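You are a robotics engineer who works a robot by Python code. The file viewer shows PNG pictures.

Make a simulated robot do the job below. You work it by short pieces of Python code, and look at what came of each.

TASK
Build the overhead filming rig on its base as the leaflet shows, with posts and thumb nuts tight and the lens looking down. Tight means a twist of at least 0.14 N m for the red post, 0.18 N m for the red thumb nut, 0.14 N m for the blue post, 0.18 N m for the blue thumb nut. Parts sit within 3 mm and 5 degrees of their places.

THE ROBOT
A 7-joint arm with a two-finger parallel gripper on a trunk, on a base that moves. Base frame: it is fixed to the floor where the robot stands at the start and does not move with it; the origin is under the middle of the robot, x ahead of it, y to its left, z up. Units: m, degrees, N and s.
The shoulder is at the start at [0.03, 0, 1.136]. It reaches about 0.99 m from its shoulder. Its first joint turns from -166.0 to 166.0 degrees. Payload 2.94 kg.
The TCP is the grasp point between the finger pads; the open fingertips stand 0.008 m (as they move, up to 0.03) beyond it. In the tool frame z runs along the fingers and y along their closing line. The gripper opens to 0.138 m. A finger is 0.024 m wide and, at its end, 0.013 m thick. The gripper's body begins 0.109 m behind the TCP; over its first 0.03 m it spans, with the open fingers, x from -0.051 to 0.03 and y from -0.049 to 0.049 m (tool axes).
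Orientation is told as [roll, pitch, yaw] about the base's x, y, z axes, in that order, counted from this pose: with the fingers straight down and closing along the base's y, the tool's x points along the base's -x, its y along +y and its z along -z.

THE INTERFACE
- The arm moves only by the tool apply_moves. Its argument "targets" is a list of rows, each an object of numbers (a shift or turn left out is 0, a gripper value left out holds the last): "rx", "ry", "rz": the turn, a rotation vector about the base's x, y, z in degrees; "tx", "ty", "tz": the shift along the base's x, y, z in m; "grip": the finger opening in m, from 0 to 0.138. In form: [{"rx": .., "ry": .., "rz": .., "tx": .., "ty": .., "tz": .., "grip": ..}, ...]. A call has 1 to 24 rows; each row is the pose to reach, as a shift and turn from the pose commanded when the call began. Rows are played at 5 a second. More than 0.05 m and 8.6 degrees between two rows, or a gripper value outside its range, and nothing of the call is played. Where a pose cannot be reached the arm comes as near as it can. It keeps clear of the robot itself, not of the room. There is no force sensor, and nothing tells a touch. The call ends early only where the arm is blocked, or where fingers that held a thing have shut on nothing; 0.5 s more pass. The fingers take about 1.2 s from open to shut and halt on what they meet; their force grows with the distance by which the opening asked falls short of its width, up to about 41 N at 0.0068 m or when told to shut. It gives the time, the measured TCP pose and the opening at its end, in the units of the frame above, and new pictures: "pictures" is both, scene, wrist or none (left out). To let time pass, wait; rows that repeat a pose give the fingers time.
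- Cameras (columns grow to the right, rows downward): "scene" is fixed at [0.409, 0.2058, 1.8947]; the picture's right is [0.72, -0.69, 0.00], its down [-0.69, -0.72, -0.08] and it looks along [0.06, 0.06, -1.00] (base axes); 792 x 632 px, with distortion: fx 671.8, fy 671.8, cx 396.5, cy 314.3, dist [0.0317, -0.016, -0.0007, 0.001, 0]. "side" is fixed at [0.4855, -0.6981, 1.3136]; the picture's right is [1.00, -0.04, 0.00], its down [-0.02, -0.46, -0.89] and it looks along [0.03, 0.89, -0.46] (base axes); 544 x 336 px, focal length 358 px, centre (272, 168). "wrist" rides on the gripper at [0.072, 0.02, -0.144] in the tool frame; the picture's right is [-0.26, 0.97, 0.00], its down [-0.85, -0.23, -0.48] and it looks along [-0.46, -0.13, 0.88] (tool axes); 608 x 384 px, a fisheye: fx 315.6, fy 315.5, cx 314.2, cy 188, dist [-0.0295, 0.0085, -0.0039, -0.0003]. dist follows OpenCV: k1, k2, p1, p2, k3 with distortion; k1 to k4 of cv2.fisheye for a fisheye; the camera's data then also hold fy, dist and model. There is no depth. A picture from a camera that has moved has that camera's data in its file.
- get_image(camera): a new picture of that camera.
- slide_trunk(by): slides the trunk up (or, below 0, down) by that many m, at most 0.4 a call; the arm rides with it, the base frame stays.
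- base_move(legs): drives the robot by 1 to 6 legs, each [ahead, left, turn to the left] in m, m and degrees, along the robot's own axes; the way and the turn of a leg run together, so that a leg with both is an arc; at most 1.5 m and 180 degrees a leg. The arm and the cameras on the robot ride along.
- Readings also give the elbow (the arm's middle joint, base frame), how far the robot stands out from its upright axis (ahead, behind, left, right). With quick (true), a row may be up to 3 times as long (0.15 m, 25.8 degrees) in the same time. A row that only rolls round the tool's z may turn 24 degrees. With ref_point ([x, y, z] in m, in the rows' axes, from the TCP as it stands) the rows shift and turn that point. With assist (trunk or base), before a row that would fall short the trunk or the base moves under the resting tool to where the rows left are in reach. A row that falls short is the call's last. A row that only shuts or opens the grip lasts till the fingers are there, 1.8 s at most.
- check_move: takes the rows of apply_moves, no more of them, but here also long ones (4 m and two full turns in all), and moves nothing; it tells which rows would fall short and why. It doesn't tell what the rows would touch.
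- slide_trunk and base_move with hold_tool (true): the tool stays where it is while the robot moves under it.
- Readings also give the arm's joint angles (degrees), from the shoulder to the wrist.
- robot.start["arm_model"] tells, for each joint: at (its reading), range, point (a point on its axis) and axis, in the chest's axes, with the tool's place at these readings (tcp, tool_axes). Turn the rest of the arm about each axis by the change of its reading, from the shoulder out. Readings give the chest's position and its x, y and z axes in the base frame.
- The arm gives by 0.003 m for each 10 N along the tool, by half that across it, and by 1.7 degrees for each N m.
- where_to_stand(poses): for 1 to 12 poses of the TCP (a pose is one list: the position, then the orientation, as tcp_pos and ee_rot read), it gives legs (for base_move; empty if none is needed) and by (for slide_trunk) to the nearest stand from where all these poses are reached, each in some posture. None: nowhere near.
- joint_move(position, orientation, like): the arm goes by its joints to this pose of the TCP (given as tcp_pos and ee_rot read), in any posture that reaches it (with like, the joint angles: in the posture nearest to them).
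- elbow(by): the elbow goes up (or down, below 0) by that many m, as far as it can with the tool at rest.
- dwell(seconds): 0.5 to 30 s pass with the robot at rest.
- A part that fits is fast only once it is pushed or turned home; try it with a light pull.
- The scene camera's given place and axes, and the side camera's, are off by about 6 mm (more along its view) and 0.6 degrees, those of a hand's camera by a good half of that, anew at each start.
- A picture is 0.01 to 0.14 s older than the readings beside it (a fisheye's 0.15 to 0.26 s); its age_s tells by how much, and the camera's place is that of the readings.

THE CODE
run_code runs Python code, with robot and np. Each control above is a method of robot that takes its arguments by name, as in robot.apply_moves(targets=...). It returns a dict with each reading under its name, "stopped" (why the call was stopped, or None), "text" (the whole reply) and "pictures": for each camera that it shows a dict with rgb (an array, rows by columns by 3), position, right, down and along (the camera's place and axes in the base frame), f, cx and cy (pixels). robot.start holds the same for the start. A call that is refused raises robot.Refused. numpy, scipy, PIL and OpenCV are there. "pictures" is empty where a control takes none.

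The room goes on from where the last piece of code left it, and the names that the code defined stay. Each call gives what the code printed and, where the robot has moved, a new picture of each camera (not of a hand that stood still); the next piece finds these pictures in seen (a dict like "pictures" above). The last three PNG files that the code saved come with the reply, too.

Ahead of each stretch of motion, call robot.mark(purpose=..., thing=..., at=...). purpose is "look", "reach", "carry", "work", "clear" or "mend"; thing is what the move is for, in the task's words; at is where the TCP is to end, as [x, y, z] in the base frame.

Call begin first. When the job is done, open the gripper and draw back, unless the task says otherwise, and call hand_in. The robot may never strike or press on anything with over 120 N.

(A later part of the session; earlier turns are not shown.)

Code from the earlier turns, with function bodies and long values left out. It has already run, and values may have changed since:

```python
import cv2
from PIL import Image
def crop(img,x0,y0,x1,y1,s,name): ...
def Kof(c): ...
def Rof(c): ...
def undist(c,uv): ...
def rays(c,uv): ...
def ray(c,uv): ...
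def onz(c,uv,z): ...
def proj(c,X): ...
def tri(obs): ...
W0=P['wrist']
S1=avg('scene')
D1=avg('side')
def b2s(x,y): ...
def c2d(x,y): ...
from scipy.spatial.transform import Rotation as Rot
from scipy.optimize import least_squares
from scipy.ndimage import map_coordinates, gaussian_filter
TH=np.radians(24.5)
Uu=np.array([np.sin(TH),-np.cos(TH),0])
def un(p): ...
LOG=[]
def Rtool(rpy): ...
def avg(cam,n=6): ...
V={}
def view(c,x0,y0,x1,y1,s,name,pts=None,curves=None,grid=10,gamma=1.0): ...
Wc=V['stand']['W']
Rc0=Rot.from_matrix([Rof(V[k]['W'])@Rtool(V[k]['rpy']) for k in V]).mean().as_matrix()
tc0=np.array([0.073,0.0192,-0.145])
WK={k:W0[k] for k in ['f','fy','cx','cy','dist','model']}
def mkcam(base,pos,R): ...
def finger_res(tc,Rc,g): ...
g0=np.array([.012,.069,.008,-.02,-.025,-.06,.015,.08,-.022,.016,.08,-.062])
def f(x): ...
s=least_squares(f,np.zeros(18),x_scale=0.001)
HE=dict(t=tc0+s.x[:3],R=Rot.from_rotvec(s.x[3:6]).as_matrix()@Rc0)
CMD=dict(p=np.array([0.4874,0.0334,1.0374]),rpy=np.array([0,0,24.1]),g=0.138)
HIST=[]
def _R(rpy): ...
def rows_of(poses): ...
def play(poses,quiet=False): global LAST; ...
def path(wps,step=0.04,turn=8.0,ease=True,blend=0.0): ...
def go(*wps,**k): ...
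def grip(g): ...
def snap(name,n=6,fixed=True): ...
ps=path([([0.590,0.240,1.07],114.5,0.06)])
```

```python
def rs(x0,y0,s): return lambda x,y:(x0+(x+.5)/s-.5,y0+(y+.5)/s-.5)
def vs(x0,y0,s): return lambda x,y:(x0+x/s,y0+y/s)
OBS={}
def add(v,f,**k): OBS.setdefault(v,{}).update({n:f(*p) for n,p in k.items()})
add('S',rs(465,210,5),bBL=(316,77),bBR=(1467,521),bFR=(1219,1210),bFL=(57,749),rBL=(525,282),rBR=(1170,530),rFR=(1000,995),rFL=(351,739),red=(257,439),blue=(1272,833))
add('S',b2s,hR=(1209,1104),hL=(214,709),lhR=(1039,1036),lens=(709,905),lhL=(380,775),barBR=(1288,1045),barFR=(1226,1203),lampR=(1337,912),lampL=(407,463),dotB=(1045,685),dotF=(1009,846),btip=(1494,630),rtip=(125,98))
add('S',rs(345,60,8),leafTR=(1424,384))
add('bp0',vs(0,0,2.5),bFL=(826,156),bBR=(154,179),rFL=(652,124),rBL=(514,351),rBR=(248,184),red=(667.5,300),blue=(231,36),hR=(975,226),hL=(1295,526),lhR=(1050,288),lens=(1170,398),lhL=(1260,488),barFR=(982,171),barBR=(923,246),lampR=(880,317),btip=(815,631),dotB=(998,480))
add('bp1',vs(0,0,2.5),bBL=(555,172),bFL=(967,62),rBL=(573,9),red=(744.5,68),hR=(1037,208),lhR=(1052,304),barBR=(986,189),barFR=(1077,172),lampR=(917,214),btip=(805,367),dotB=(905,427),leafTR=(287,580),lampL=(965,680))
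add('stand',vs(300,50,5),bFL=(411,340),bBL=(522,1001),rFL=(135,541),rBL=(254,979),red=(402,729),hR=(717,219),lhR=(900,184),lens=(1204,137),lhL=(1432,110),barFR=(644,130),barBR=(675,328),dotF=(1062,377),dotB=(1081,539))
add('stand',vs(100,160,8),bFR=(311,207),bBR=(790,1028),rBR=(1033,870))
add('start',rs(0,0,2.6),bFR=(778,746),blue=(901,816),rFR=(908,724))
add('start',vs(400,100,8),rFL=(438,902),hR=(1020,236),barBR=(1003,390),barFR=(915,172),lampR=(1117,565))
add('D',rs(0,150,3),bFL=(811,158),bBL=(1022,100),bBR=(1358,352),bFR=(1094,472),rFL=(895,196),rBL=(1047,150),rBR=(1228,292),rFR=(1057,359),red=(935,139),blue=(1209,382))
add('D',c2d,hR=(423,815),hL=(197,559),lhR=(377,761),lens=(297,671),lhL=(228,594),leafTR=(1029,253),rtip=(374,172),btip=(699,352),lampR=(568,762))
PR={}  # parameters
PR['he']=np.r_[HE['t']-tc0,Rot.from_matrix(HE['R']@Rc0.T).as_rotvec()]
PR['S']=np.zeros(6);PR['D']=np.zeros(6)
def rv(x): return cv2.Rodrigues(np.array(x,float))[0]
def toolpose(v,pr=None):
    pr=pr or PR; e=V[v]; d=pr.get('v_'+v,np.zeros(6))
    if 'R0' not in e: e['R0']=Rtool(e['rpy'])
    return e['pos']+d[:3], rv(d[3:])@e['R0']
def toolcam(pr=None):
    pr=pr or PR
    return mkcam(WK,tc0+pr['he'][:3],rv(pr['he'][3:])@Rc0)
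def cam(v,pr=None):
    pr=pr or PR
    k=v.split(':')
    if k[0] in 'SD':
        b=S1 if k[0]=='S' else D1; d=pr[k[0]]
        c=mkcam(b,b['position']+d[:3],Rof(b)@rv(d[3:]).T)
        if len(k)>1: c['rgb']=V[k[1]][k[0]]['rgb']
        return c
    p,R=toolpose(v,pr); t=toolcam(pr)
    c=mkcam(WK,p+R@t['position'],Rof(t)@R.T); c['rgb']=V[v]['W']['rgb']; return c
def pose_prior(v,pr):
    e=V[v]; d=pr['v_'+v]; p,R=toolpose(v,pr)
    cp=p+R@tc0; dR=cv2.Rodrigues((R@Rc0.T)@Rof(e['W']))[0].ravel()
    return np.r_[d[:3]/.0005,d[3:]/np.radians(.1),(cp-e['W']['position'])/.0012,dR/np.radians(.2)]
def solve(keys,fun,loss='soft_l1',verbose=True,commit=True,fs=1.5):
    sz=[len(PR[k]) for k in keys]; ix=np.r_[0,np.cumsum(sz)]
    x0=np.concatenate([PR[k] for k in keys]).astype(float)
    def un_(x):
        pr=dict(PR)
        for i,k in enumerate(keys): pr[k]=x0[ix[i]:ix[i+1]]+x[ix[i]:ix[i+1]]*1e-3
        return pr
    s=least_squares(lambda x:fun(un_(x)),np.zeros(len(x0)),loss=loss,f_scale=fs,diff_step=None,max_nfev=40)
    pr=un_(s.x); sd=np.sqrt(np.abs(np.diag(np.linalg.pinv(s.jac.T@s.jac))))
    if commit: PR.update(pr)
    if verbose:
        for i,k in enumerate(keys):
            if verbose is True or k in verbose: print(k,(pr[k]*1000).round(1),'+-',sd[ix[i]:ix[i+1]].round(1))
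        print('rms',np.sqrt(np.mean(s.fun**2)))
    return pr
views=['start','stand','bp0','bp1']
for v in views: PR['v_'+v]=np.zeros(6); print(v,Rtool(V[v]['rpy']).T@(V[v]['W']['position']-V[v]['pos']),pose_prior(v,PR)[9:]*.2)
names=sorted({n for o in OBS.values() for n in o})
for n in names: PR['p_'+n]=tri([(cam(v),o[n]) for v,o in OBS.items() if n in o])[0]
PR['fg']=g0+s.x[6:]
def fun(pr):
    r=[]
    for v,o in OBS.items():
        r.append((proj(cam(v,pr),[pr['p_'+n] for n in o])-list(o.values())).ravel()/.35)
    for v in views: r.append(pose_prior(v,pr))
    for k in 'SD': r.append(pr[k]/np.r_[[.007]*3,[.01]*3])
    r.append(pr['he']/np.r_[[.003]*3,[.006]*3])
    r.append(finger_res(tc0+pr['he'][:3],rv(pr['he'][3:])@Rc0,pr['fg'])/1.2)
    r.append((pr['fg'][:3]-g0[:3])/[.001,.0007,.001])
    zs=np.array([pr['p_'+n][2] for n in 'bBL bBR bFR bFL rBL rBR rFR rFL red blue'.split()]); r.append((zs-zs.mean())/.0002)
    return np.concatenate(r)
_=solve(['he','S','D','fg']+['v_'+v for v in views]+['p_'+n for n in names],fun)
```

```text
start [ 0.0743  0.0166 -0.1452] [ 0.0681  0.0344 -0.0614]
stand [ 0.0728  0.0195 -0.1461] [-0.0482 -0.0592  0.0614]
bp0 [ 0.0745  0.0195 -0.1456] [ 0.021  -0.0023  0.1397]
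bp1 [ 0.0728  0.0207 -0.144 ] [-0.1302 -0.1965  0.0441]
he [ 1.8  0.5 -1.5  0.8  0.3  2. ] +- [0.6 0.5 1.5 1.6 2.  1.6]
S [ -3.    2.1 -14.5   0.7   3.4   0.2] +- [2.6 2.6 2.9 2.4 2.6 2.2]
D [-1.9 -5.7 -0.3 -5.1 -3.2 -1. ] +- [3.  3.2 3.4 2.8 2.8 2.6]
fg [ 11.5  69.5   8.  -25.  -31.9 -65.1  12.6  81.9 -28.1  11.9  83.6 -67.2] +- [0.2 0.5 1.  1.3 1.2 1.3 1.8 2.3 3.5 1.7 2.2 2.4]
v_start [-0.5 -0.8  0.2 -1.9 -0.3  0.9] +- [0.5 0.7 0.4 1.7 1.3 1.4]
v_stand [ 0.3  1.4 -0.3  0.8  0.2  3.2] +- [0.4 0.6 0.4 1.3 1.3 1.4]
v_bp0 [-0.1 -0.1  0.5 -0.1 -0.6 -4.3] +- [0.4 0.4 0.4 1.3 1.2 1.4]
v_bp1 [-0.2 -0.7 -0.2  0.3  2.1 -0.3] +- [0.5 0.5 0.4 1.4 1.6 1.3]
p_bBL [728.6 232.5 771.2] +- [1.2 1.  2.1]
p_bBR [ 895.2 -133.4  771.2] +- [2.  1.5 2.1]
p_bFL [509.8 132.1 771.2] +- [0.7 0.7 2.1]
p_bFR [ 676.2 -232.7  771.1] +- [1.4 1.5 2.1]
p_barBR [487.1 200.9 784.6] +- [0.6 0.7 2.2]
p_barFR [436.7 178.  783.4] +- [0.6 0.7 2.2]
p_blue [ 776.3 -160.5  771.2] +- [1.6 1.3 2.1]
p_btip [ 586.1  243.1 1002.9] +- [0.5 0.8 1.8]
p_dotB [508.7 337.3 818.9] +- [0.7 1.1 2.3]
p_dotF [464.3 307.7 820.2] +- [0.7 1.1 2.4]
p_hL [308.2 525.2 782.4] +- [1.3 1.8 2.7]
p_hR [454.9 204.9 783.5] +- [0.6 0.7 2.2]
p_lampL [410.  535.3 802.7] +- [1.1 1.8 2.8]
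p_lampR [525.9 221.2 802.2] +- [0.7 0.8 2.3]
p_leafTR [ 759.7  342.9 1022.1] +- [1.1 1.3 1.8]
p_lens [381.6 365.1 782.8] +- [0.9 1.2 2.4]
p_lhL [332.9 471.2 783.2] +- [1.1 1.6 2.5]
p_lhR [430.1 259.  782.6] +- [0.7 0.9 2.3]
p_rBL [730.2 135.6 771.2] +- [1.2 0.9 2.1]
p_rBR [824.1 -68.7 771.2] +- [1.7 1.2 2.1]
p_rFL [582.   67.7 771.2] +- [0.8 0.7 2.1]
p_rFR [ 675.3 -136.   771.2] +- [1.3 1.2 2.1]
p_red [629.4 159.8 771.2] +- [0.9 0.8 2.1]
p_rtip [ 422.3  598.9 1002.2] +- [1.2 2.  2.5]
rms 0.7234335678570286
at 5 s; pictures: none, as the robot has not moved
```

```python
tcam=toolcam()
def onx(c,uv,x):
    r=ray(c,uv);p=c['position'];return p+r*(x-p[0])/r[0]
for o,L in [(.1378,[(195.8,188.8),(212.3,221.2),(433,131)]),(.0895,[(596/2.5,418/2.5),(630/2.5,496/2.5),(963/2.5,324/2.5)]),(.0596,[(655/2.5,393/2.5),(686/2.5,472/2.5),(900/2.5,333/2.5)])]:
    print(o,onx(tcam,L[0],.0115),onx(tcam,L[1],-.0115),onx(tcam,L[2],.0115))
print('pins')
for o,L in [(.1378,[(119.5,279.5),(535.6,191.3)]),(.0895,[(433/2.5,619/2.5),(1153/2.5,461/2.5)]),(.0596,[(509/2.5,592/2.5),(1053/2.5,470/2.5)])]:
    print(o,onx(tcam,L[0],.0125),onx(tcam,L[1],.0125))
def tipz(w): return 0.030-0.022*(max(w-0.03,0)/0.108)**2.2
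def box(x0,x1,y0,y1,z0,z1): return np.array([[x,y,z] for x in (x0,x1) for y in (y0,y1) for z in np.linspace(z0,z1,4)])
def hullmask(m,c,X):
    h=cv2.convexHull(np.clip(proj(c,X),-3000,3000).astype(np.float32)).round().astype(np.int32); cv2.fillPoly(m,[h],1)
def gmask(v,dil=3):
    m=np.zeros((384,608),np.uint8); w=V[v]['open']/2; tz=tipz(2*w); c=toolcam()
    cv2.fillPoly(m,[np.array([[90,384],[108,344],[185,338],[410,309],[470,296],[510,289],[530,302],[570,384]])],1)
    for s in (-1,1):
        hullmask(m,c,box(-.012,.012,s*w,s*(w+.014),tz,tz-.08))
        hullmask(m,c,box(-.014,.014,s*(w+.003),s*(w+.023),tz-.028,tz-.046))
        hullmask(m,c,np.r_[box(-.014,.014,s*w,s*(w+.026),tz-.066,tz-.086),box(-.014,.014,s*.012,s*.045,-.10,-.11)])
    yy,xx=np.mgrid[:384,:608]; m[np.hypot(xx-314,yy-188)>335]=1
    return cv2.dilate(m,np.ones((dil,dil),np.uint8)) if dil else m
# primitives: return (X, X2) with X2 a neighbour along the edge
def circ(c,r,a0=0,a1=360,n=36):
    a=np.radians(a0+(a1-a0)*(np.arange(n)+.5)/n)
    f=lambda a:np.array(c)+r*np.c_[np.cos(a),np.sin(a),0*a]
    return f(a),f(a+.01)
def seg(a,b,n=20,m=.06):
    t=np.linspace(m,1-m,n)[:,None]; a=np.array(a);b=np.array(b)
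    return a+(b-a)*t,a+(b-a)*(t+.002)
def sil(a,b,r,c,side,n=20,m=.06):
    a=np.array(a);b=np.array(b);ax=(b-a)/np.linalg.norm(b-a); d=c['position']-a; d=d-ax*(d@ax); L=np.linalg.norm(d); d/=L
    k=min(r/L,.999); o=r*(k*d+side*np.sqrt(1-k*k)*np.cross(ax,d))
    return seg(a+o,b+o,n,m)
def cat(*p): return np.concatenate([a[0] for a in p]),np.concatenate([a[1] for a in p])
def measure(c,XX,rad=2.5,mask=None,thr=6,chan=None,pol=0,test=None):
    u=proj(c,XX[0]); t=proj(c,XX[1])-u; t/=np.linalg.norm(t,axis=1)[:,None]+1e-12; nn=np.c_[-t[:,1],t[:,0]]  # outward for ccw curves seen from above
    img=c['rgb'].astype(float); H,Wd=img.shape[:2]
    s=np.arange(-rad-2.5,rad+2.51,.25); prof=0
    for o in (-.7,0,.7):
        q=u[:,None]+nn[:,None]*s[None,:,None]+t[:,None]*o
        prof=prof+cv2.remap(img.astype(np.float32),q[...,0].astype(np.float32),q[...,1].astype(np.float32),cv2.INTER_CUBIC)/3
    pf=prof if chan is None else (prof@np.array(chan,float))[...,None]
    g=gaussian_filter(pf,(0,2.2,0),order=(0,1,0))*4
    g=np.sqrt((g**2).mean(2)) if pol==0 else np.maximum(g.mean(2)*pol,0)
    gi=g[:,10:-10]; k=gi.argmax(1)+10; i=np.arange(len(k))
    a,b,d=g[i,k-1],g[i,k],g[i,k+1]; off=s[k]+.25*.5*(a-d)/np.minimum(a-2*b+d,-1e-9)
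    ok=(b>thr)&(b>=a)&(b>=d); m=u+nn*np.where(ok,off,0)[:,None]
    ok&=(m[:,0]>3)&(m[:,0]<Wd-4)&(m[:,1]>3)&(m[:,1]<H-4)
    if mask is not None: ok&=mask[np.clip(m[:,1].round().astype(int),0,H-1),np.clip(m[:,0].round().astype(int),0,Wd-1)]==0
    if test is not None: ok&=test(prof[i,k-9],prof[i,k+9])
    return m,nn,ok
MASK={}
def getmask(v):
    if v[0] in 'SD' and (len(v)==1 or v[1]==':'): return MASK.get(v)
    if v not in MASK: MASK[v]=gmask(v)
    return MASK[v]
class Edge:
    def __init__(s,v,f,sig=.5,nomask=False,**k): s.v=v;s.f=f;s.k=k;s.sig=sig;s.nomask=nomask
    def meas(s,rad=2.5):
        c=cam(s.v); s.m,s.n,s.ok=measure(c,s.f(PR,c),rad,None if s.nomask else getmask(s.v),**s.k); return s
    def res(s,pr,cams):
        if s.v not in cams: cams[s.v]=cam(s.v,pr)
        if not s.ok.any(): return np.zeros(0)
        c=cams[s.v]; return ((proj(c,s.f(pr,c)[0][s.ok])-s.m[s.ok])*s.n[s.ok]).sum(1)/s.sig
def eres(E,pr):
    cams={}; return np.concatenate([e.res(pr,cams) for e in E])
def show(E,v,x0=None,y0=None,x1=None,y1=None,s=None,name='a.png',gamma=1,pad=15):
    c=cam(v); Ev=[e for e in E if e.v==v]
    a=np.concatenate([proj(c,e.f(PR,c)[0]) for e in Ev]); b=np.concatenate([e.m[e.ok] for e in Ev]) if hasattr(Ev[0],'m') else np.zeros((0,2))
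    if x0 is None:
        x0,y0=np.maximum(a.min(0)-pad,0).astype(int); x1,y1=np.minimum(a.max(0)+pad,c['rgb'].shape[1::-1]).astype(int)
    s=s or min(1100/(x1-x0),900/(y1-y0),12)
    return view(c,x0,y0,x1,y1,s,name,curves=[a,b],grid=10 if s>4 else 50,gamma=gamma)
def frame(p):  # x,y,z,angle -> function of local (u,n,z)
    a=p[3]; U=np.array([np.sin(a),-np.cos(a),0]);N=np.array([np.cos(a),np.sin(a),0])
    return lambda u,n,z=0:p[:3]+u*U+n*N+np.array([0,0,z])
def rect(F,a,b,z=0,n=(20,12),m=.06):
    return cat(seg(F(-a,-b,z),F(a,-b,z),n[0],m),seg(F(a,-b,z),F(a,b,z),n[1],m),seg(F(a,b,z),F(-a,b,z),n[0],m),seg(F(-a,b,z),F(-a,-b,z),n[1],m))
PR['base']=np.r_[(PR['p_red']+PR['p_blue'])/2,TH]; PR['based']=np.array([.2008,.1204,.176,.021])
white=lambda p:(p.min(1)>120)&(p.min(1)>0.8*p.max(1))
isred=lambda p:(p[:,0]>1.5*p[:,1]); isblue=lambda p:(p[:,2]>1.4*p[:,0])
def base_edges(v):
    return [Edge(v,lambda pr,c:rect(frame(pr['base']),*pr['based'][:2],n=(24,16)),sig=.8,chan=[0,0,1],pol=-1,test=lambda a,b:white(a)&(b[:,0]>b[:,2])&~isred(b)),
      Edge(v,lambda pr,c:circ(frame(pr['base'])(-pr['based'][2],0),pr['based'][3]),chan=[0,1,0],pol=1,test=lambda a,b:isred(a)&white(b)),
      Edge(v,lambda pr,c:circ(frame(pr['base'])(pr['based'][2],0),pr['based'][3]),chan=[1,0,0],pol=1,test=lambda a,b:isblue(a)&white(b))]
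PR['bar0']=np.r_[PR['p_lens'],TH]; PR['bard']=np.array([.192,.028,.176,.0045,.1165,.017,.0205])
def bar_edges(v,key='bar0',T=lambda pr,XX:XX):
    return [Edge(v,lambda pr,c:T(pr,cat(*[circ(frame(pr[key])(s*pr['bard'][2],0),pr['bard'][3],n=12) for s in (-1,1)])),chan=[.33]*3,pol=1),
            Edge(v,lambda pr,c:T(pr,cat(*[circ(frame(pr[key])(s*pr['bard'][4],0),pr['bard'][5],n=24) for s in (-1,1)],circ(frame(pr[key])(0,0),pr['bard'][6],n=24))),sig=.8,chan=[.33]*3,pol=1)]
PR['bpost']=np.array([.586,.243,.985,.0115])
def post_edges(v,key,chan,top=True,z0=.775):
    E=[Edge(v,lambda pr,c:cat(*[sil([*pr[key][:2],z0],pr[key][:3],pr[key][3],c,s) for s in (-1,1)]),sig=.8)]
    def far(pr,c):
        d=pr[key][:2]-c['position'][:2]; a=np.degrees(np.arctan2(d[1],d[0])); return cat(circ(pr[key][:3],pr[key][3],a-85,a-35,8),circ(pr[key][:3],pr[key][3],a+35,a+85,8),circ(pr[key][:3],pr[key][3],a+120,a+240,10))
    if top: E.append(Edge(v,far,sig=.8,thr=4))
    return E
EB=sum([base_edges(v)+bar_edges(v) for v in views+['S','D']],[])
EP=sum([post_edges(v,'bpost',None) for v in ['bp0','bp1','S']],[])+post_edges('D','bpost',None,False)+post_edges('stand','bpost',None,False)
def funall(pr): return np.r_[fun(pr),eres(EB+EP,pr)]
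for rad in (3,1.5):
    for e in EB+EP: e.meas(rad)
    _=solve(['he','S','D','fg','base','based','bar0','bard','bpost']+['v_'+v for v in views]+['p_'+n for n in names],funall,verbose=['he','S','D','base','based','bar0','bard','bpost','p_btip']+['v_'+v for v in views] if rad<2 else False)
show(EB+EP,'bp1',200,0,460,200,name='a.png');show(EB+EP,'bp0',name='b.png');
```

```text
0.1378 [ 0.0115 -0.0696  0.0081] [-0.0115 -0.0683  0.0068] [0.0115 0.0684 0.0074]
0.0895 [ 0.0115 -0.0451  0.0239] [-0.0115 -0.0446  0.0243] [0.0115 0.045  0.0254]
0.0596 [ 0.0115 -0.0306  0.0301] [-0.0115 -0.0301  0.0302] [0.0115 0.0304 0.0291]
pins
0.1378 [ 0.0125 -0.0825 -0.068 ] [ 0.0125  0.0829 -0.068 ]
0.0895 [ 0.0125 -0.0592 -0.0509] [ 0.0125  0.0591 -0.0514]
0.0596 [ 0.0125 -0.0447 -0.0472] [ 0.0125  0.0442 -0.0471]
he [ 1.8  0.3 -2.1 -0.9 -0.7  1.5] +- [0.6 0.4 1.5 1.2 1.6 1.6]
S [  3.1   6.3 -14.9  -3.8   9.5  -0.7] +- [1.6 1.6 2.5 1.5 1.6 2.1]
D [ 2.9 -3.3 -1.9 -3.4  4.   0.6] +- [2.4 2.5 2.6 1.9 1.7 2.4]
base [700.7  -0.9 773.2 428.4] +- [0.9 0.8 1.9 2.1]
based [200.5 120.2 175.7  20. ] +- [0.6 0.4 0.5 0.1]
bar0 [381.2 363.5 785.7 428.4] +- [0.7 0.9 1.9 2.2]
bard [248.7  62.2 175.4   4.3 116.2  16.1  19.5] +- [0.  0.  0.5 0.1 0.4 0.1 0.2]
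bpost [585.9 243.1 985.8  10.7] +- [0.5 0.7 1.6 0.1]
v_start [-0.4 -1.2  0.4 -2.4 -0.2  1.4] +- [0.5 0.9 0.4 1.6 1.3 1.3]
v_stand [ 0.4  1.4 -0.2 -0.8  0.2  3. ] +- [0.4 0.6 0.4 1.2 1.2 1.2]
v_bp0 [-0.7 -0.   0.5  0.1  0.1 -5.3] +- [0.4 0.4 0.4 1.2 1.2 1.2]
v_bp1 [ 0.1 -0.7 -0.6  0.3  7.5 -0.9] +- [0.4 0.5 0.4 1.2 1.5 1.2]
p_btip [ 585.9  242.9 1002.8] +- [0.5 0.8 1.7]
rms 0.5263449482290843
at 5 s; pictures: a.png, b.png
```

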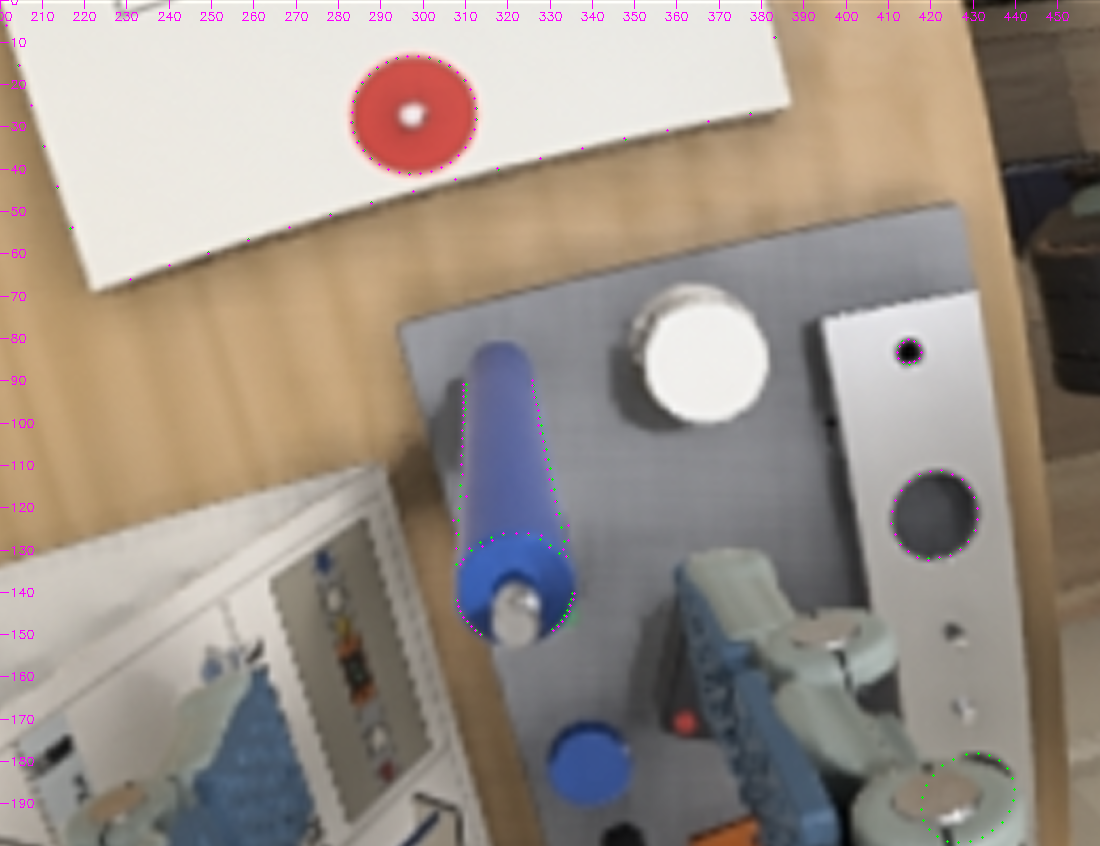

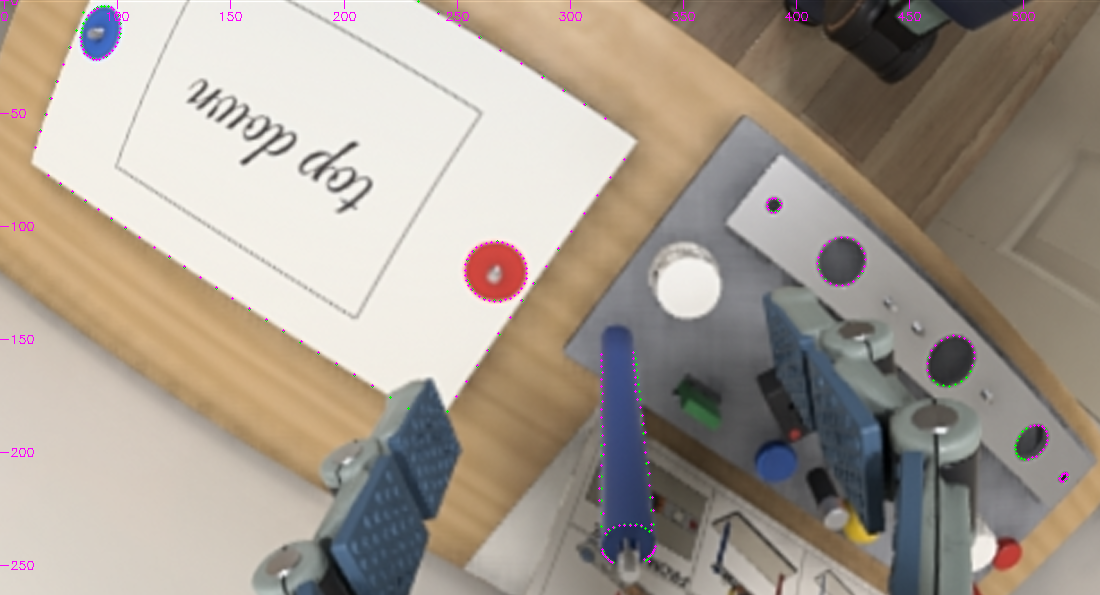

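```python
def tipz(w): return 0.030-(0.0628-np.sqrt(0.0628**2-((w-0.042)/2)**2))
PR['off']=np.zeros(6); PR['bard'][:2]=[.191,.028]
def pose_prior(v,pr):
    e=V[v]; d=pr['v_'+v]; p,R=toolpose(v,pr)
    cp=p+R@np.array([.0736,.0192,-.1452])
    r=[d[:3]/.0006,d[3:]/np.radians(.16),(cp-e['W']['position'])/.0014]
    if 'cp' in e:
        if 'Rc' not in e: e['Rc']=Rtool(e['crpy'])
        k=e.get('loose',1)
        r+=[(p-e['cp']-pr['off'][:3])/.0006/k,(cv2.Rodrigues(R@e['Rc'].T)[0].ravel()-pr['off'][3:])/np.radians(.12)/k]
    return np.concatenate(r)
PR['tray']=np.array([.763])
def foot(key):
    def f(pr,c):
        d=pr[key][:2]-c['position'][:2]; a=np.degrees(np.arctan2(d[1],d[0])); return circ([*pr[key][:2],pr['tray'][0]],pr[key][3],a+110,a+250,10)
    return f
EP=[e for e in EP]+[Edge(v,foot('bpost'),sig=.8,chan=[-1,0,1],pol=-1,thr=3) for v in ['bp0','bp1','stand','S']]
def funall(pr): return np.r_[fun(pr),eres(EB+EP,pr),(pr['based'][2]-.175)/.0002,(pr['bard'][2]-.175)/.0002,(pr['bard'][:2]-[.191,.028])/.002,pr['off']/[.001,.001,.001,.002,.002,.003]]
for rad in (3,1.5):
    for e in EB+EP: e.meas(rad)
    _=solve(['he','S','D','fg','base','based','bar0','bard','bpost','tray','off']+['v_'+v for v in views]+['p_'+n for n in names],funall,verbose=['he','S','D','base','based','bar0','bard','bpost','p_btip','tray','off','p_rtip'] if rad<2 else False)
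def dev(v):
    p,R=toolpose(v); return (p-V[v]['cp'])*1000,np.degrees(cv2.Rodrigues(R@Rtool(V[v]['crpy']).T)[0].ravel())
for v in views[1:]: print(v,*dev(v))
print('post rel tool',PR['bpost'][:3]-toolpose('bp1')[0])
```

```text
he [ 2.1  0.4 -2.4 -0.  -1.1  0.9] +- [0.6 0.4 1.5 1.4 1.7 1.6]
S [  3.2   4.9 -16.1  -2.9   9.7  -1.2] +- [1.6 1.5 1.7 1.4 1.5 2.2]
D [ 2.3 -1.1 -2.  -3.3  4.1  0.2] +- [2.4 1.2 2.6 1.9 1.7 2.4]
base [699.7  -0.8 774.8 427.8] +- [0.7 0.8 1.6 2.2]
based [199.9 119.9 175.1  19.9] +- [0.2 0.2 0.2 0.1]
bar0 [381.2 362.8 787.2 427.9] +- [0.7 0.6 1.6 2.3]
bard [191.   28.  175.    4.3 115.9  16.1  19.5] +- [2.  2.  0.2 0.1 0.2 0.1 0.2]
bpost [585.4 242.3 987.   10.7] +- [0.5 0.6 1.6 0.1]
tray [766.6] +- [1.9]
off [ 0.5  0.9 -0.4 -0.1  0.5  0.9] +- [0.5 0.6 0.5 1.3 1.4 1.8]
p_btip [ 585.4  242.3 1003.8] +- [0.5 0.7 1.7]
p_rtip [ 423.4  595.8 1005.1] +- [1.1 1.1 2.2]
rms 0.5192561027965021
stand [ 0.6532  1.3439 -0.8132] [-0.1245 -0.0555  0.1737]
bp0 [-0.3109  1.8851  0.3476] [ 0.0817  0.0901 -0.0142]
bp1 [ 1.1854 -0.3079 -0.8409] [0.0087 0.0799 0.0295]
post rel tool [-0.0058  0.0026 -0.0821]
at 5 s; pictures: none, as the robot has not moved
```

```python
ALLV=list(views)
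def locate(v,extra=[],keys=[],pri=None,rads=(4,2,1.5),base=True,bar=None,verbose=True):
    PR.setdefault('v_'+v,np.zeros(6))
    solve(['v_'+v],lambda pr:pose_prior(v,pr),verbose=False)
    E=(base_edges(v) if base else [])+(bar_edges(v,bar) if bar else [])+list(extra)
    for rad in rads:
        for e in E: e.meas(rad)
        solve(['v_'+v]+keys,lambda pr:np.r_[eres(E,pr),pose_prior(v,pr),pri(pr) if pri else []],verbose=(['v_'+v]+keys) if (rad==rads[-1] and verbose) else False)
    if verbose: print('dev',*[x.round(2) for x in dev(v)],'n',[int(e.ok.sum()) for e in E])
    V[v]['E']=E
    return E
go(([0.5847,0.2419,1.008],114.5,0.045)); snap('bp2')
PR['tmp']=PR['bpost'].copy()
E=locate('bp2',post_edges('bp2','tmp',None),['tmp'],lambda pr:(pr['tmp']-PR['bpost'])/[.003,.003,.0007,.0002],bar='bar0')
print('post rel tool',PR['tmp'][:3]-toolpose('bp2')[0])
show(E,'bp2',200,0,480,220);
```

```text
t 6.4 cmd [0.5847 0.2419 1.008 ] [  0.    0.  114.5] err mm [ 1.3  0.  -0.6] deg [ 0.04 -0.09  0.2 ] open 0.0448 q7 -75.4 chz 1.1367
v_bp2 [-0.2 -0.7  0.1 -4.5  5.8 -1.5] +- [0.3 0.4 0.3 1.9 1.1 0.9]
tmp [585.3 242.6 987.2  10.9] +- [0.3 0.5 0.7 0.1]
rms 0.6380725005746739
dev [ 1.07 -0.74 -0.54] [-0.22  0.24  0.11] n [22, 36, 0, 12, 30, 37, 25]
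post rel tool [-0.0004  0.0015 -0.0203]
at 6 s; pictures: scene, wrist, side, a.png
```

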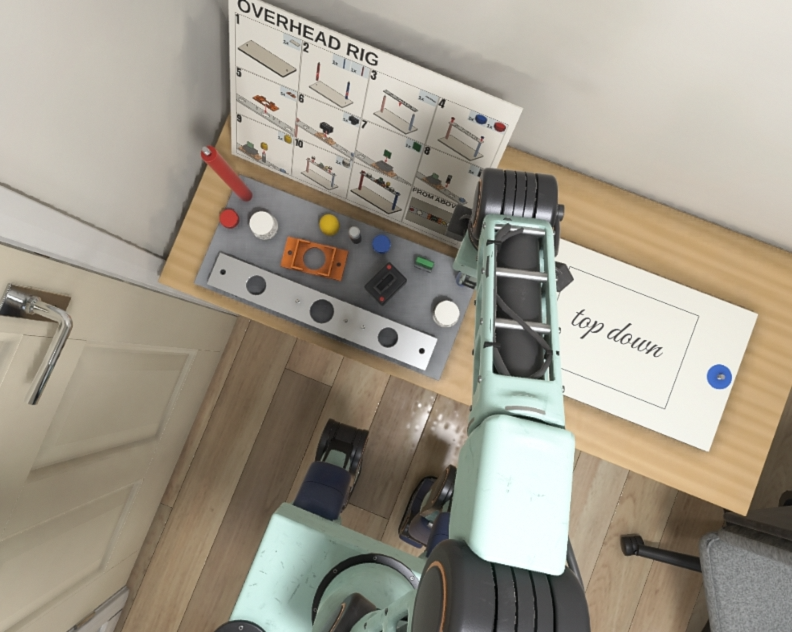

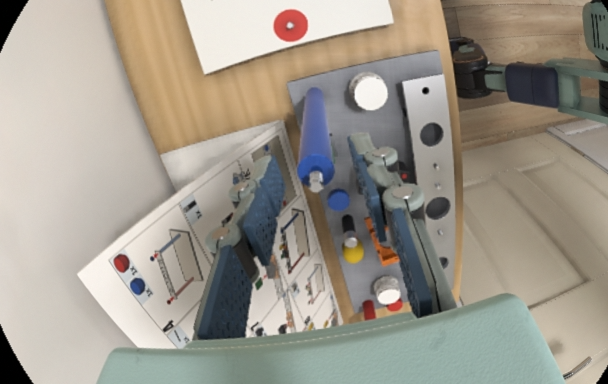

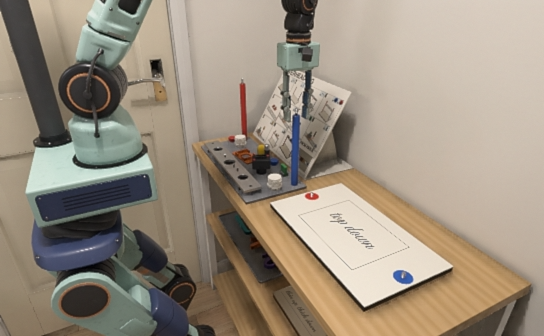

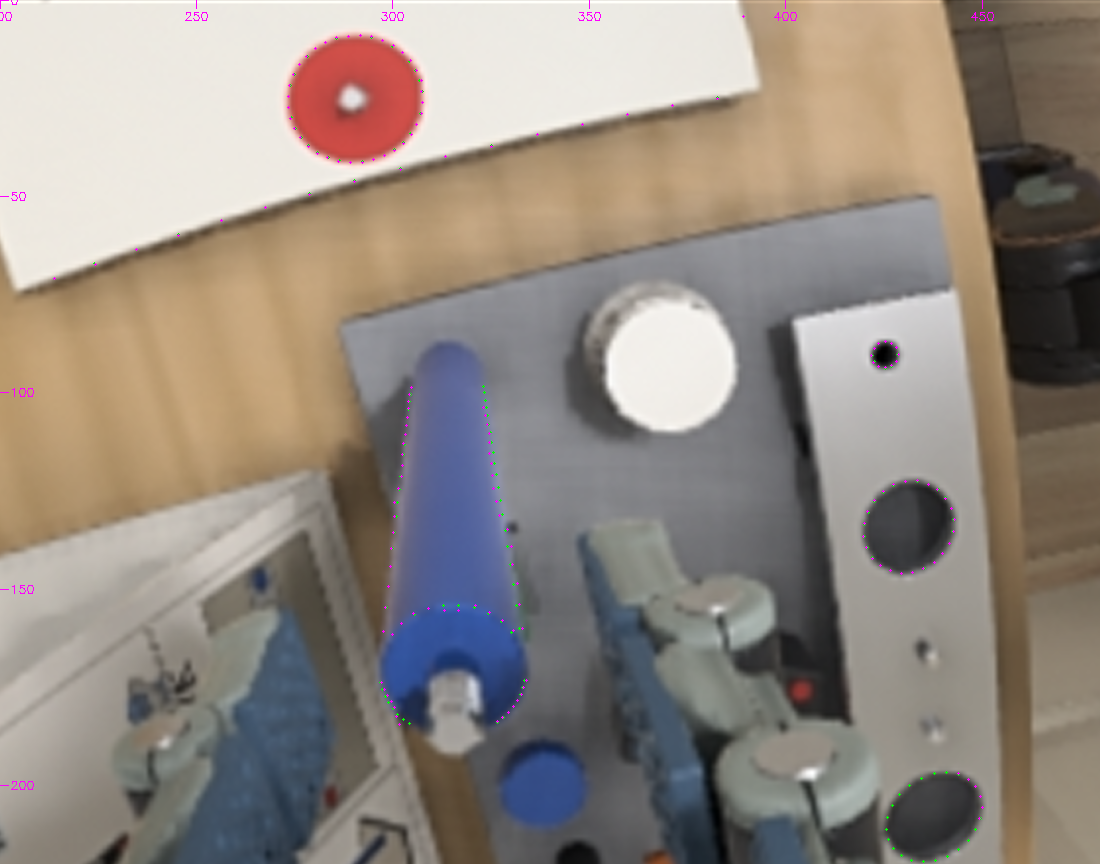

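```python
go(([0.5843,0.2430,0.980],114.5,0.034)); snap('bp3')
grip(0.0); snap('bp4')
Fb=frame(PR['base']); BS=Fb(.175,0); RS=Fb(-.175,0); print(BS,RS)
robot.mark(purpose='carry',thing='blue post',at=[float(BS[0]),float(BS[1]),0.995])
p=CMD['p'].copy()
pre=BS-0.04*Uu; pre[2]=1.028
play(path([(p+[0,0,.035],114.5,None)],step=.02)); snap('bp5')
view(V['bp5']['W'],200,30,440,270,4,'a.png')
```

```text
t 7.2 cmd [0.5843 0.243  0.98  ] [  0.    0.  114.5] err mm [ 1.4 -0.3 -0.7] deg [ 0.04 -0.09  0.2 ] open 0.0339 q7 -74.2 chz 1.1366
t 7.9 cmd [0.5843 0.243  0.98  ] [  0.    0.  114.5] err mm [ 1.4 -0.4 -0.7] deg [ 0.04 -0.09  0.2 ] open 0.0221 q7 -74.2 chz 1.1366
[ 0.7723 -0.16    0.7748] [0.6271 0.1584 0.7748]
t 8.8 cmd [0.5843 0.243  1.015 ] [  0.    0.  114.5] err mm [ 1.3  0.7 -0.2] deg [ 0.08 -0.18  0.2 ] open 0.0221 q7 -75.5 chz 1.1366
at 9 s; pictures: scene, wrist, side, a.png
```

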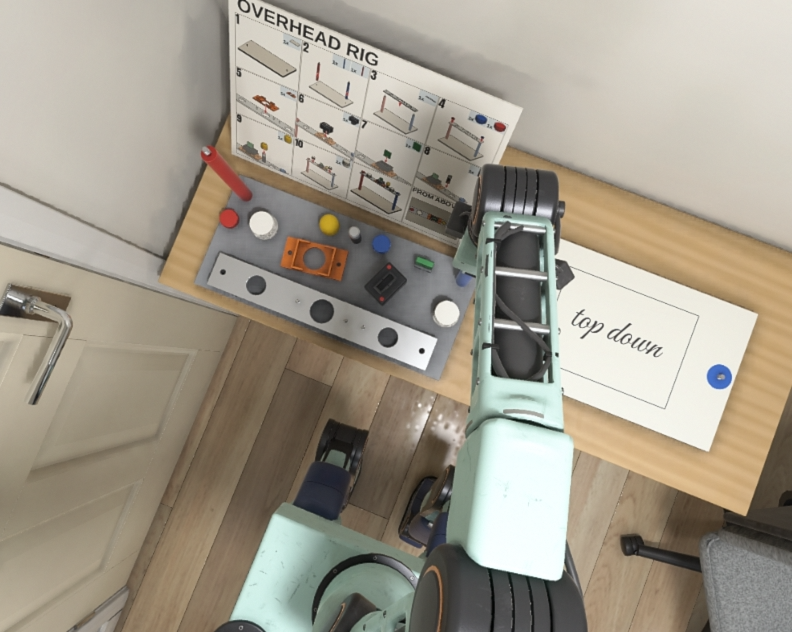

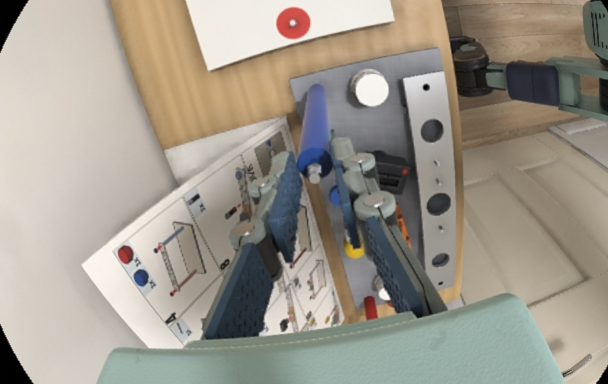

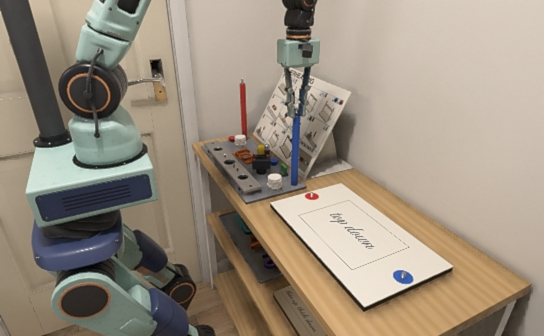

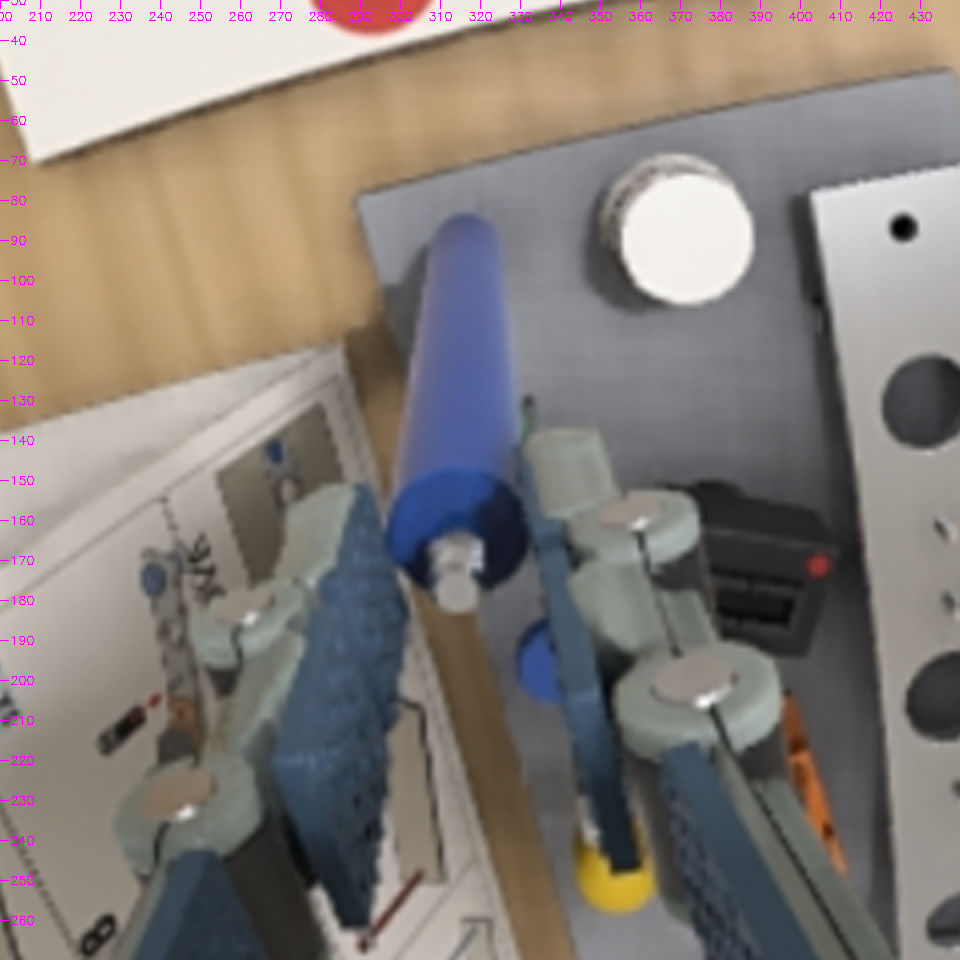

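```python
Image.fromarray(np.hstack([view(V[k]['W'],230,70,410,270,3,None) for k in ['bp3','bp4','bp5']])).save('a.png')
Image.fromarray(np.hstack([view(V[k]['D'],270,70,325,200,7,None) for k in ['bp2','bp3','bp4','bp5']])).save('b.png')
for h in HIST[-3:]: print(h[4]['text'],'\n')
```

```text
time: 7.2
tcp_pos: [0.5857, 0.2427, 0.9793]
ee_rot: [-0.1, 0.0, 114.7]
opening: 0.0339
joint angles: [14.0, 27.6, 24.1, 103.3, -14.0, 51.9, -74.2]
elbow: [0.3534, 0.0572, 1.441]
joints allow a turn about the tool's z of: [300.0, -130.0]
trunk travel left (down, up): [-0.357, 0.097]
robot x, y, heading: [0.1373, -0.0032, 24.1]
stands out: [0.557, 0.283, 0.283, 0.283]
chest position: [0.1381, -0.0021, 1.1366]
chest axes: [[0.9125, 0.4091, -0.0002], [-0.4091, 0.9125, 0.0], [0.0002, 0.0001, 1.0]] 

time: 7.9
tcp_pos: [0.5857, 0.2426, 0.9793]
ee_rot: [-0.1, 0.0, 114.7]
opening: 0.0221
joint angles: [14.0, 27.6, 24.1, 103.3, -14.0, 51.9, -74.2]
elbow: [0.3534, 0.0572, 1.441]
joints allow a turn about the tool's z of: [300.0, -130.0]
trunk travel left (down, up): [-0.357, 0.097]
robot x, y, heading: [0.1373, -0.0032, 24.1]
stands out: [0.557, 0.283, 0.283, 0.283]
chest position: [0.138, -0.0022, 1.1366]
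chest axes: [[0.9125, 0.4091, 0.0], [-0.4091, 0.9125, 0.0], [0.0, 0.0, 1.0]] 

time: 8.8
tcp_pos: [0.5856, 0.2437, 1.0148]
ee_rot: [-0.2, 0.0, 114.7]
opening: 0.0221
joint angles: [14.7, 24.7, 25.1, 101.0, -12.3, 56.7, -75.5]
elbow: [0.3377, 0.0541, 1.4489]
joints allow a turn about the tool's z of: [300.0, -130.0]
trunk travel left (down, up): [-0.357, 0.097]
robot x, y, heading: [0.1373, -0.0032, 24.1]
stands out: [0.558, 0.283, 0.283, 0.283]
chest position: [0.1381, -0.0022, 1.1366]
chest axes: [[0.9125, 0.4091, -0.0001], [-0.4091, 0.9125, 0.0], [0.0001, 0.0, 1.0]]
at 9 s; pictures: a.png, b.png
```

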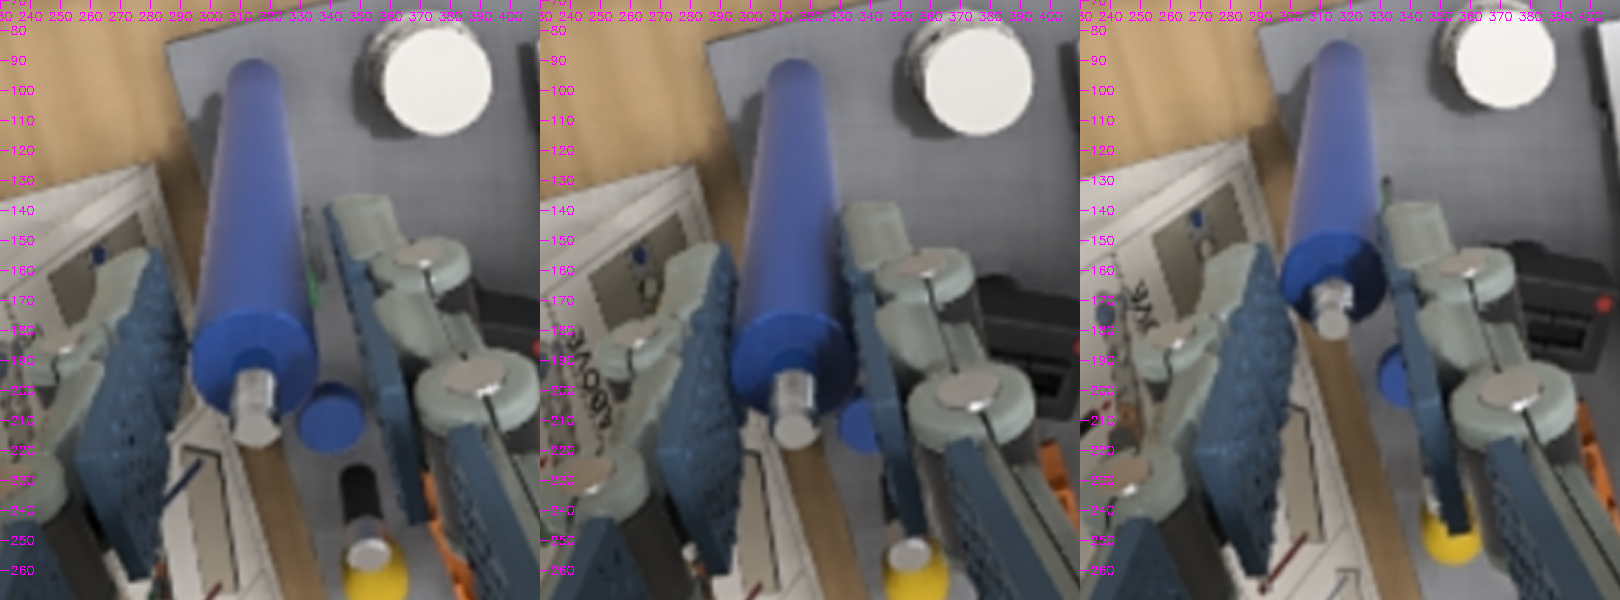

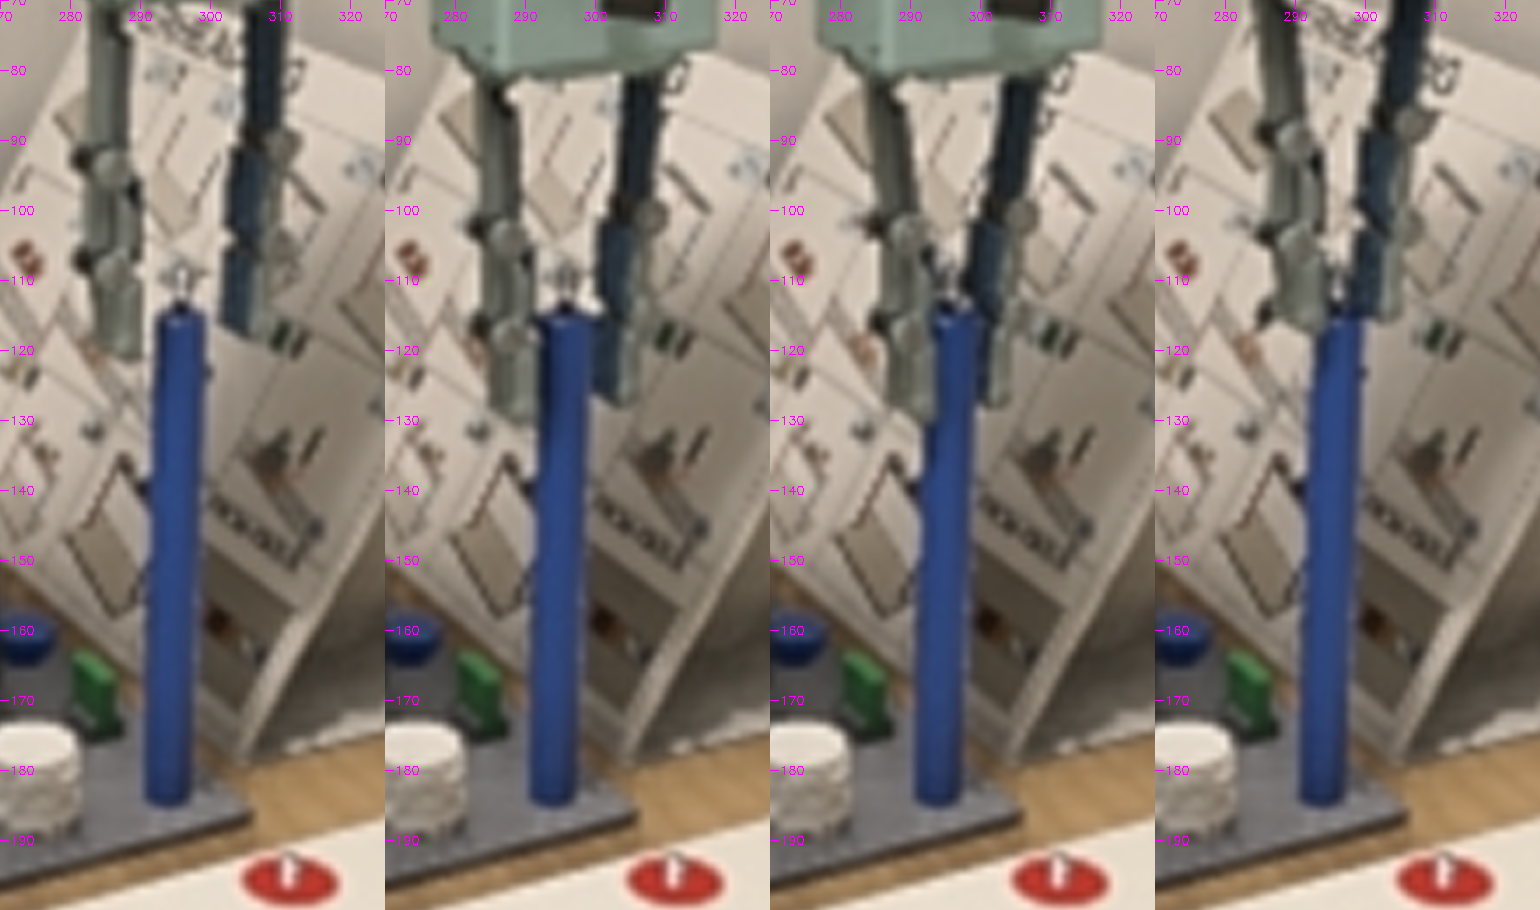

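```python
def shift(a,b,x0,y0,x1,y1):
    A=cv2.cvtColor(a,cv2.COLOR_RGB2GRAY).astype(np.float32);B=cv2.cvtColor(b,cv2.COLOR_RGB2GRAY).astype(np.float32)
    M=np.array([[1,0,x0],[0,1,y0]],np.float32)
    cc,M=cv2.findTransformECC(A[y0:y1,x0:x1],B,M,cv2.MOTION_TRANSLATION,(3,100,1e-6),None,1)
    return (M[:,2]-[x0,y0]).round(2),round(cc,3)
for bx in [(348,152,372,168),(360,192,390,215),(235,222,262,245),(253,178,275,195),(333,139,350,156)]:
    print(shift(V['bp4']['W']['rgb'],V['bp5']['W']['rgb'],*bx))
for v in ['bp3','bp4','bp5']:
    PR['tmp']=PR['bpost'].copy()
    E=locate(v,post_edges(v,'tmp',None),['tmp'],lambda pr:(pr['tmp']-PR['bpost'])/[.003,.003,.0007,.0002],bar='bar0')
    print('post rel tool',PR['tmp'][:3]-toolpose(v)[0])
print(shift(V['bp2']['D']['rgb'],V['bp5']['D']['rgb'],286,175,302,190))
```

```text
(array([0.47, 0.16]), 0.904)
(array([ 0.89, -0.18]), 0.965)
(array([-0.79,  0.24]), 0.934)
(array([-0.62,  0.1 ]), 0.954)
(array([ 0.46, -0.12]), 0.985)
v_bp3 [-0.3 -0.2 -0.4 -2.2  3.3 -1.4] +- [0.2 0.3 0.3 1.4 1.  0.8]
tmp [585.6 242.5 987.1  10.8] +- [0.2 0.5 0.7 0.1]
rms 0.6095502247520623
dev [ 1.05 -0.5  -1.07] [-0.08  0.1   0.12] n [21, 36, 0, 12, 38, 38, 23]
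post rel tool [0.0002 0.     0.0082]
v_bp4 [-0.6 -0.2 -0.3 -0.9  0.6 -1.7] +- [0.3 0.3 0.3 1.3 1.1 0.8]
tmp [585.7 243.3 987.1  10.7] +- [0.2 0.5 0.7 0.1]
rms 0.38548963681905235
dev [ 0.77 -0.57 -1.02] [-0.01 -0.05  0.1 ] n [21, 36, 0, 12, 44, 27, 7]
post rel tool [0.0006 0.0009 0.0081]
v_bp5 [-0.1 -0.1 -0.1 -0.4 -2.2 -1.9] +- [0.3 0.3 0.3 1.2 1.1 0.8]
tmp [585.8 243.6 987.1  10.8] +- [0.2 0.4 0.7 0.1]
rms 0.4716612536018459
dev [ 1.2   0.6  -0.27] [ 0.06 -0.31  0.09] n [21, 36, 0, 12, 48, 33, 14]
post rel tool [ 0.0003 -0.     -0.0276]
(array([-0.15,  0.03]), 0.995)
at 9 s; pictures: none, as the robot has not moved
```

```python
def rows_of(poses):
    R0=_R(CMD['rpy']); rows=[]; gl=CMD['g']
    for p,rpy,g in poses:
        d=np.array(p)-CMD['p']; w=(_R(rpy)*R0.inv()).as_rotvec(degrees=True)
        if g is not None: gl=g
        rows.append(dict(tx=float(d[0]),ty=float(d[1]),tz=float(d[2]),rx=float(w[0]),ry=float(w[1]),rz=float(w[2]),grip=float(gl)))
    return rows
def here(g=None,n=1): return [(CMD['p'].copy(),CMD['rpy'].copy(),g)]*n
def grip(g,n=2): return play(here(g,n))
robot.mark(purpose='mend',thing='blue post',at=[0.5847,0.2435,0.980])
play(here(0.034)+path([([0.5847,0.2435,0.980],114.5,0.034)],step=.02)); snap('bp6',fixed=False)
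grip(0.0,3); snap('bp7')
for bx in [(348,152,372,168),(360,192,390,215),(235,222,262,245),(253,178,275,195),(333,139,350,156)]:
    print(shift(V['bp4']['W']['rgb'],V['bp7']['W']['rgb'],*bx))
Image.fromarray(np.hstack([view(V[k]['W'],230,70,410,270,3,None) for k in ['bp4','bp6','bp7']])).save('a.png')
```

```text
t 10.0 cmd [0.5847 0.2435 0.98  ] [  0.    0.  114.5] err mm [1.7 1.4 0. ] deg [ 0.04 -0.09  0.2 ] open 0.0341 q7 -74.0 chz 1.1367
t 11.2 cmd [0.5847 0.2435 0.98  ] [  0.    0.  114.5] err mm [1.6 1.3 0.2] deg [-0.01 -0.22  0.2 ] open 0.022 q7 -74.0 chz 1.1366
(array([-0.58,  0.09]), 0.952)
(array([-0.62,  0.07]), 0.981)
(array([ 0.56, -0.12]), 0.975)
(array([ 0.42, -0.19]), 0.958)
(array([-0.26,  0.68]), 0.983)
at 11 s; pictures: scene, wrist, side, a.png
```

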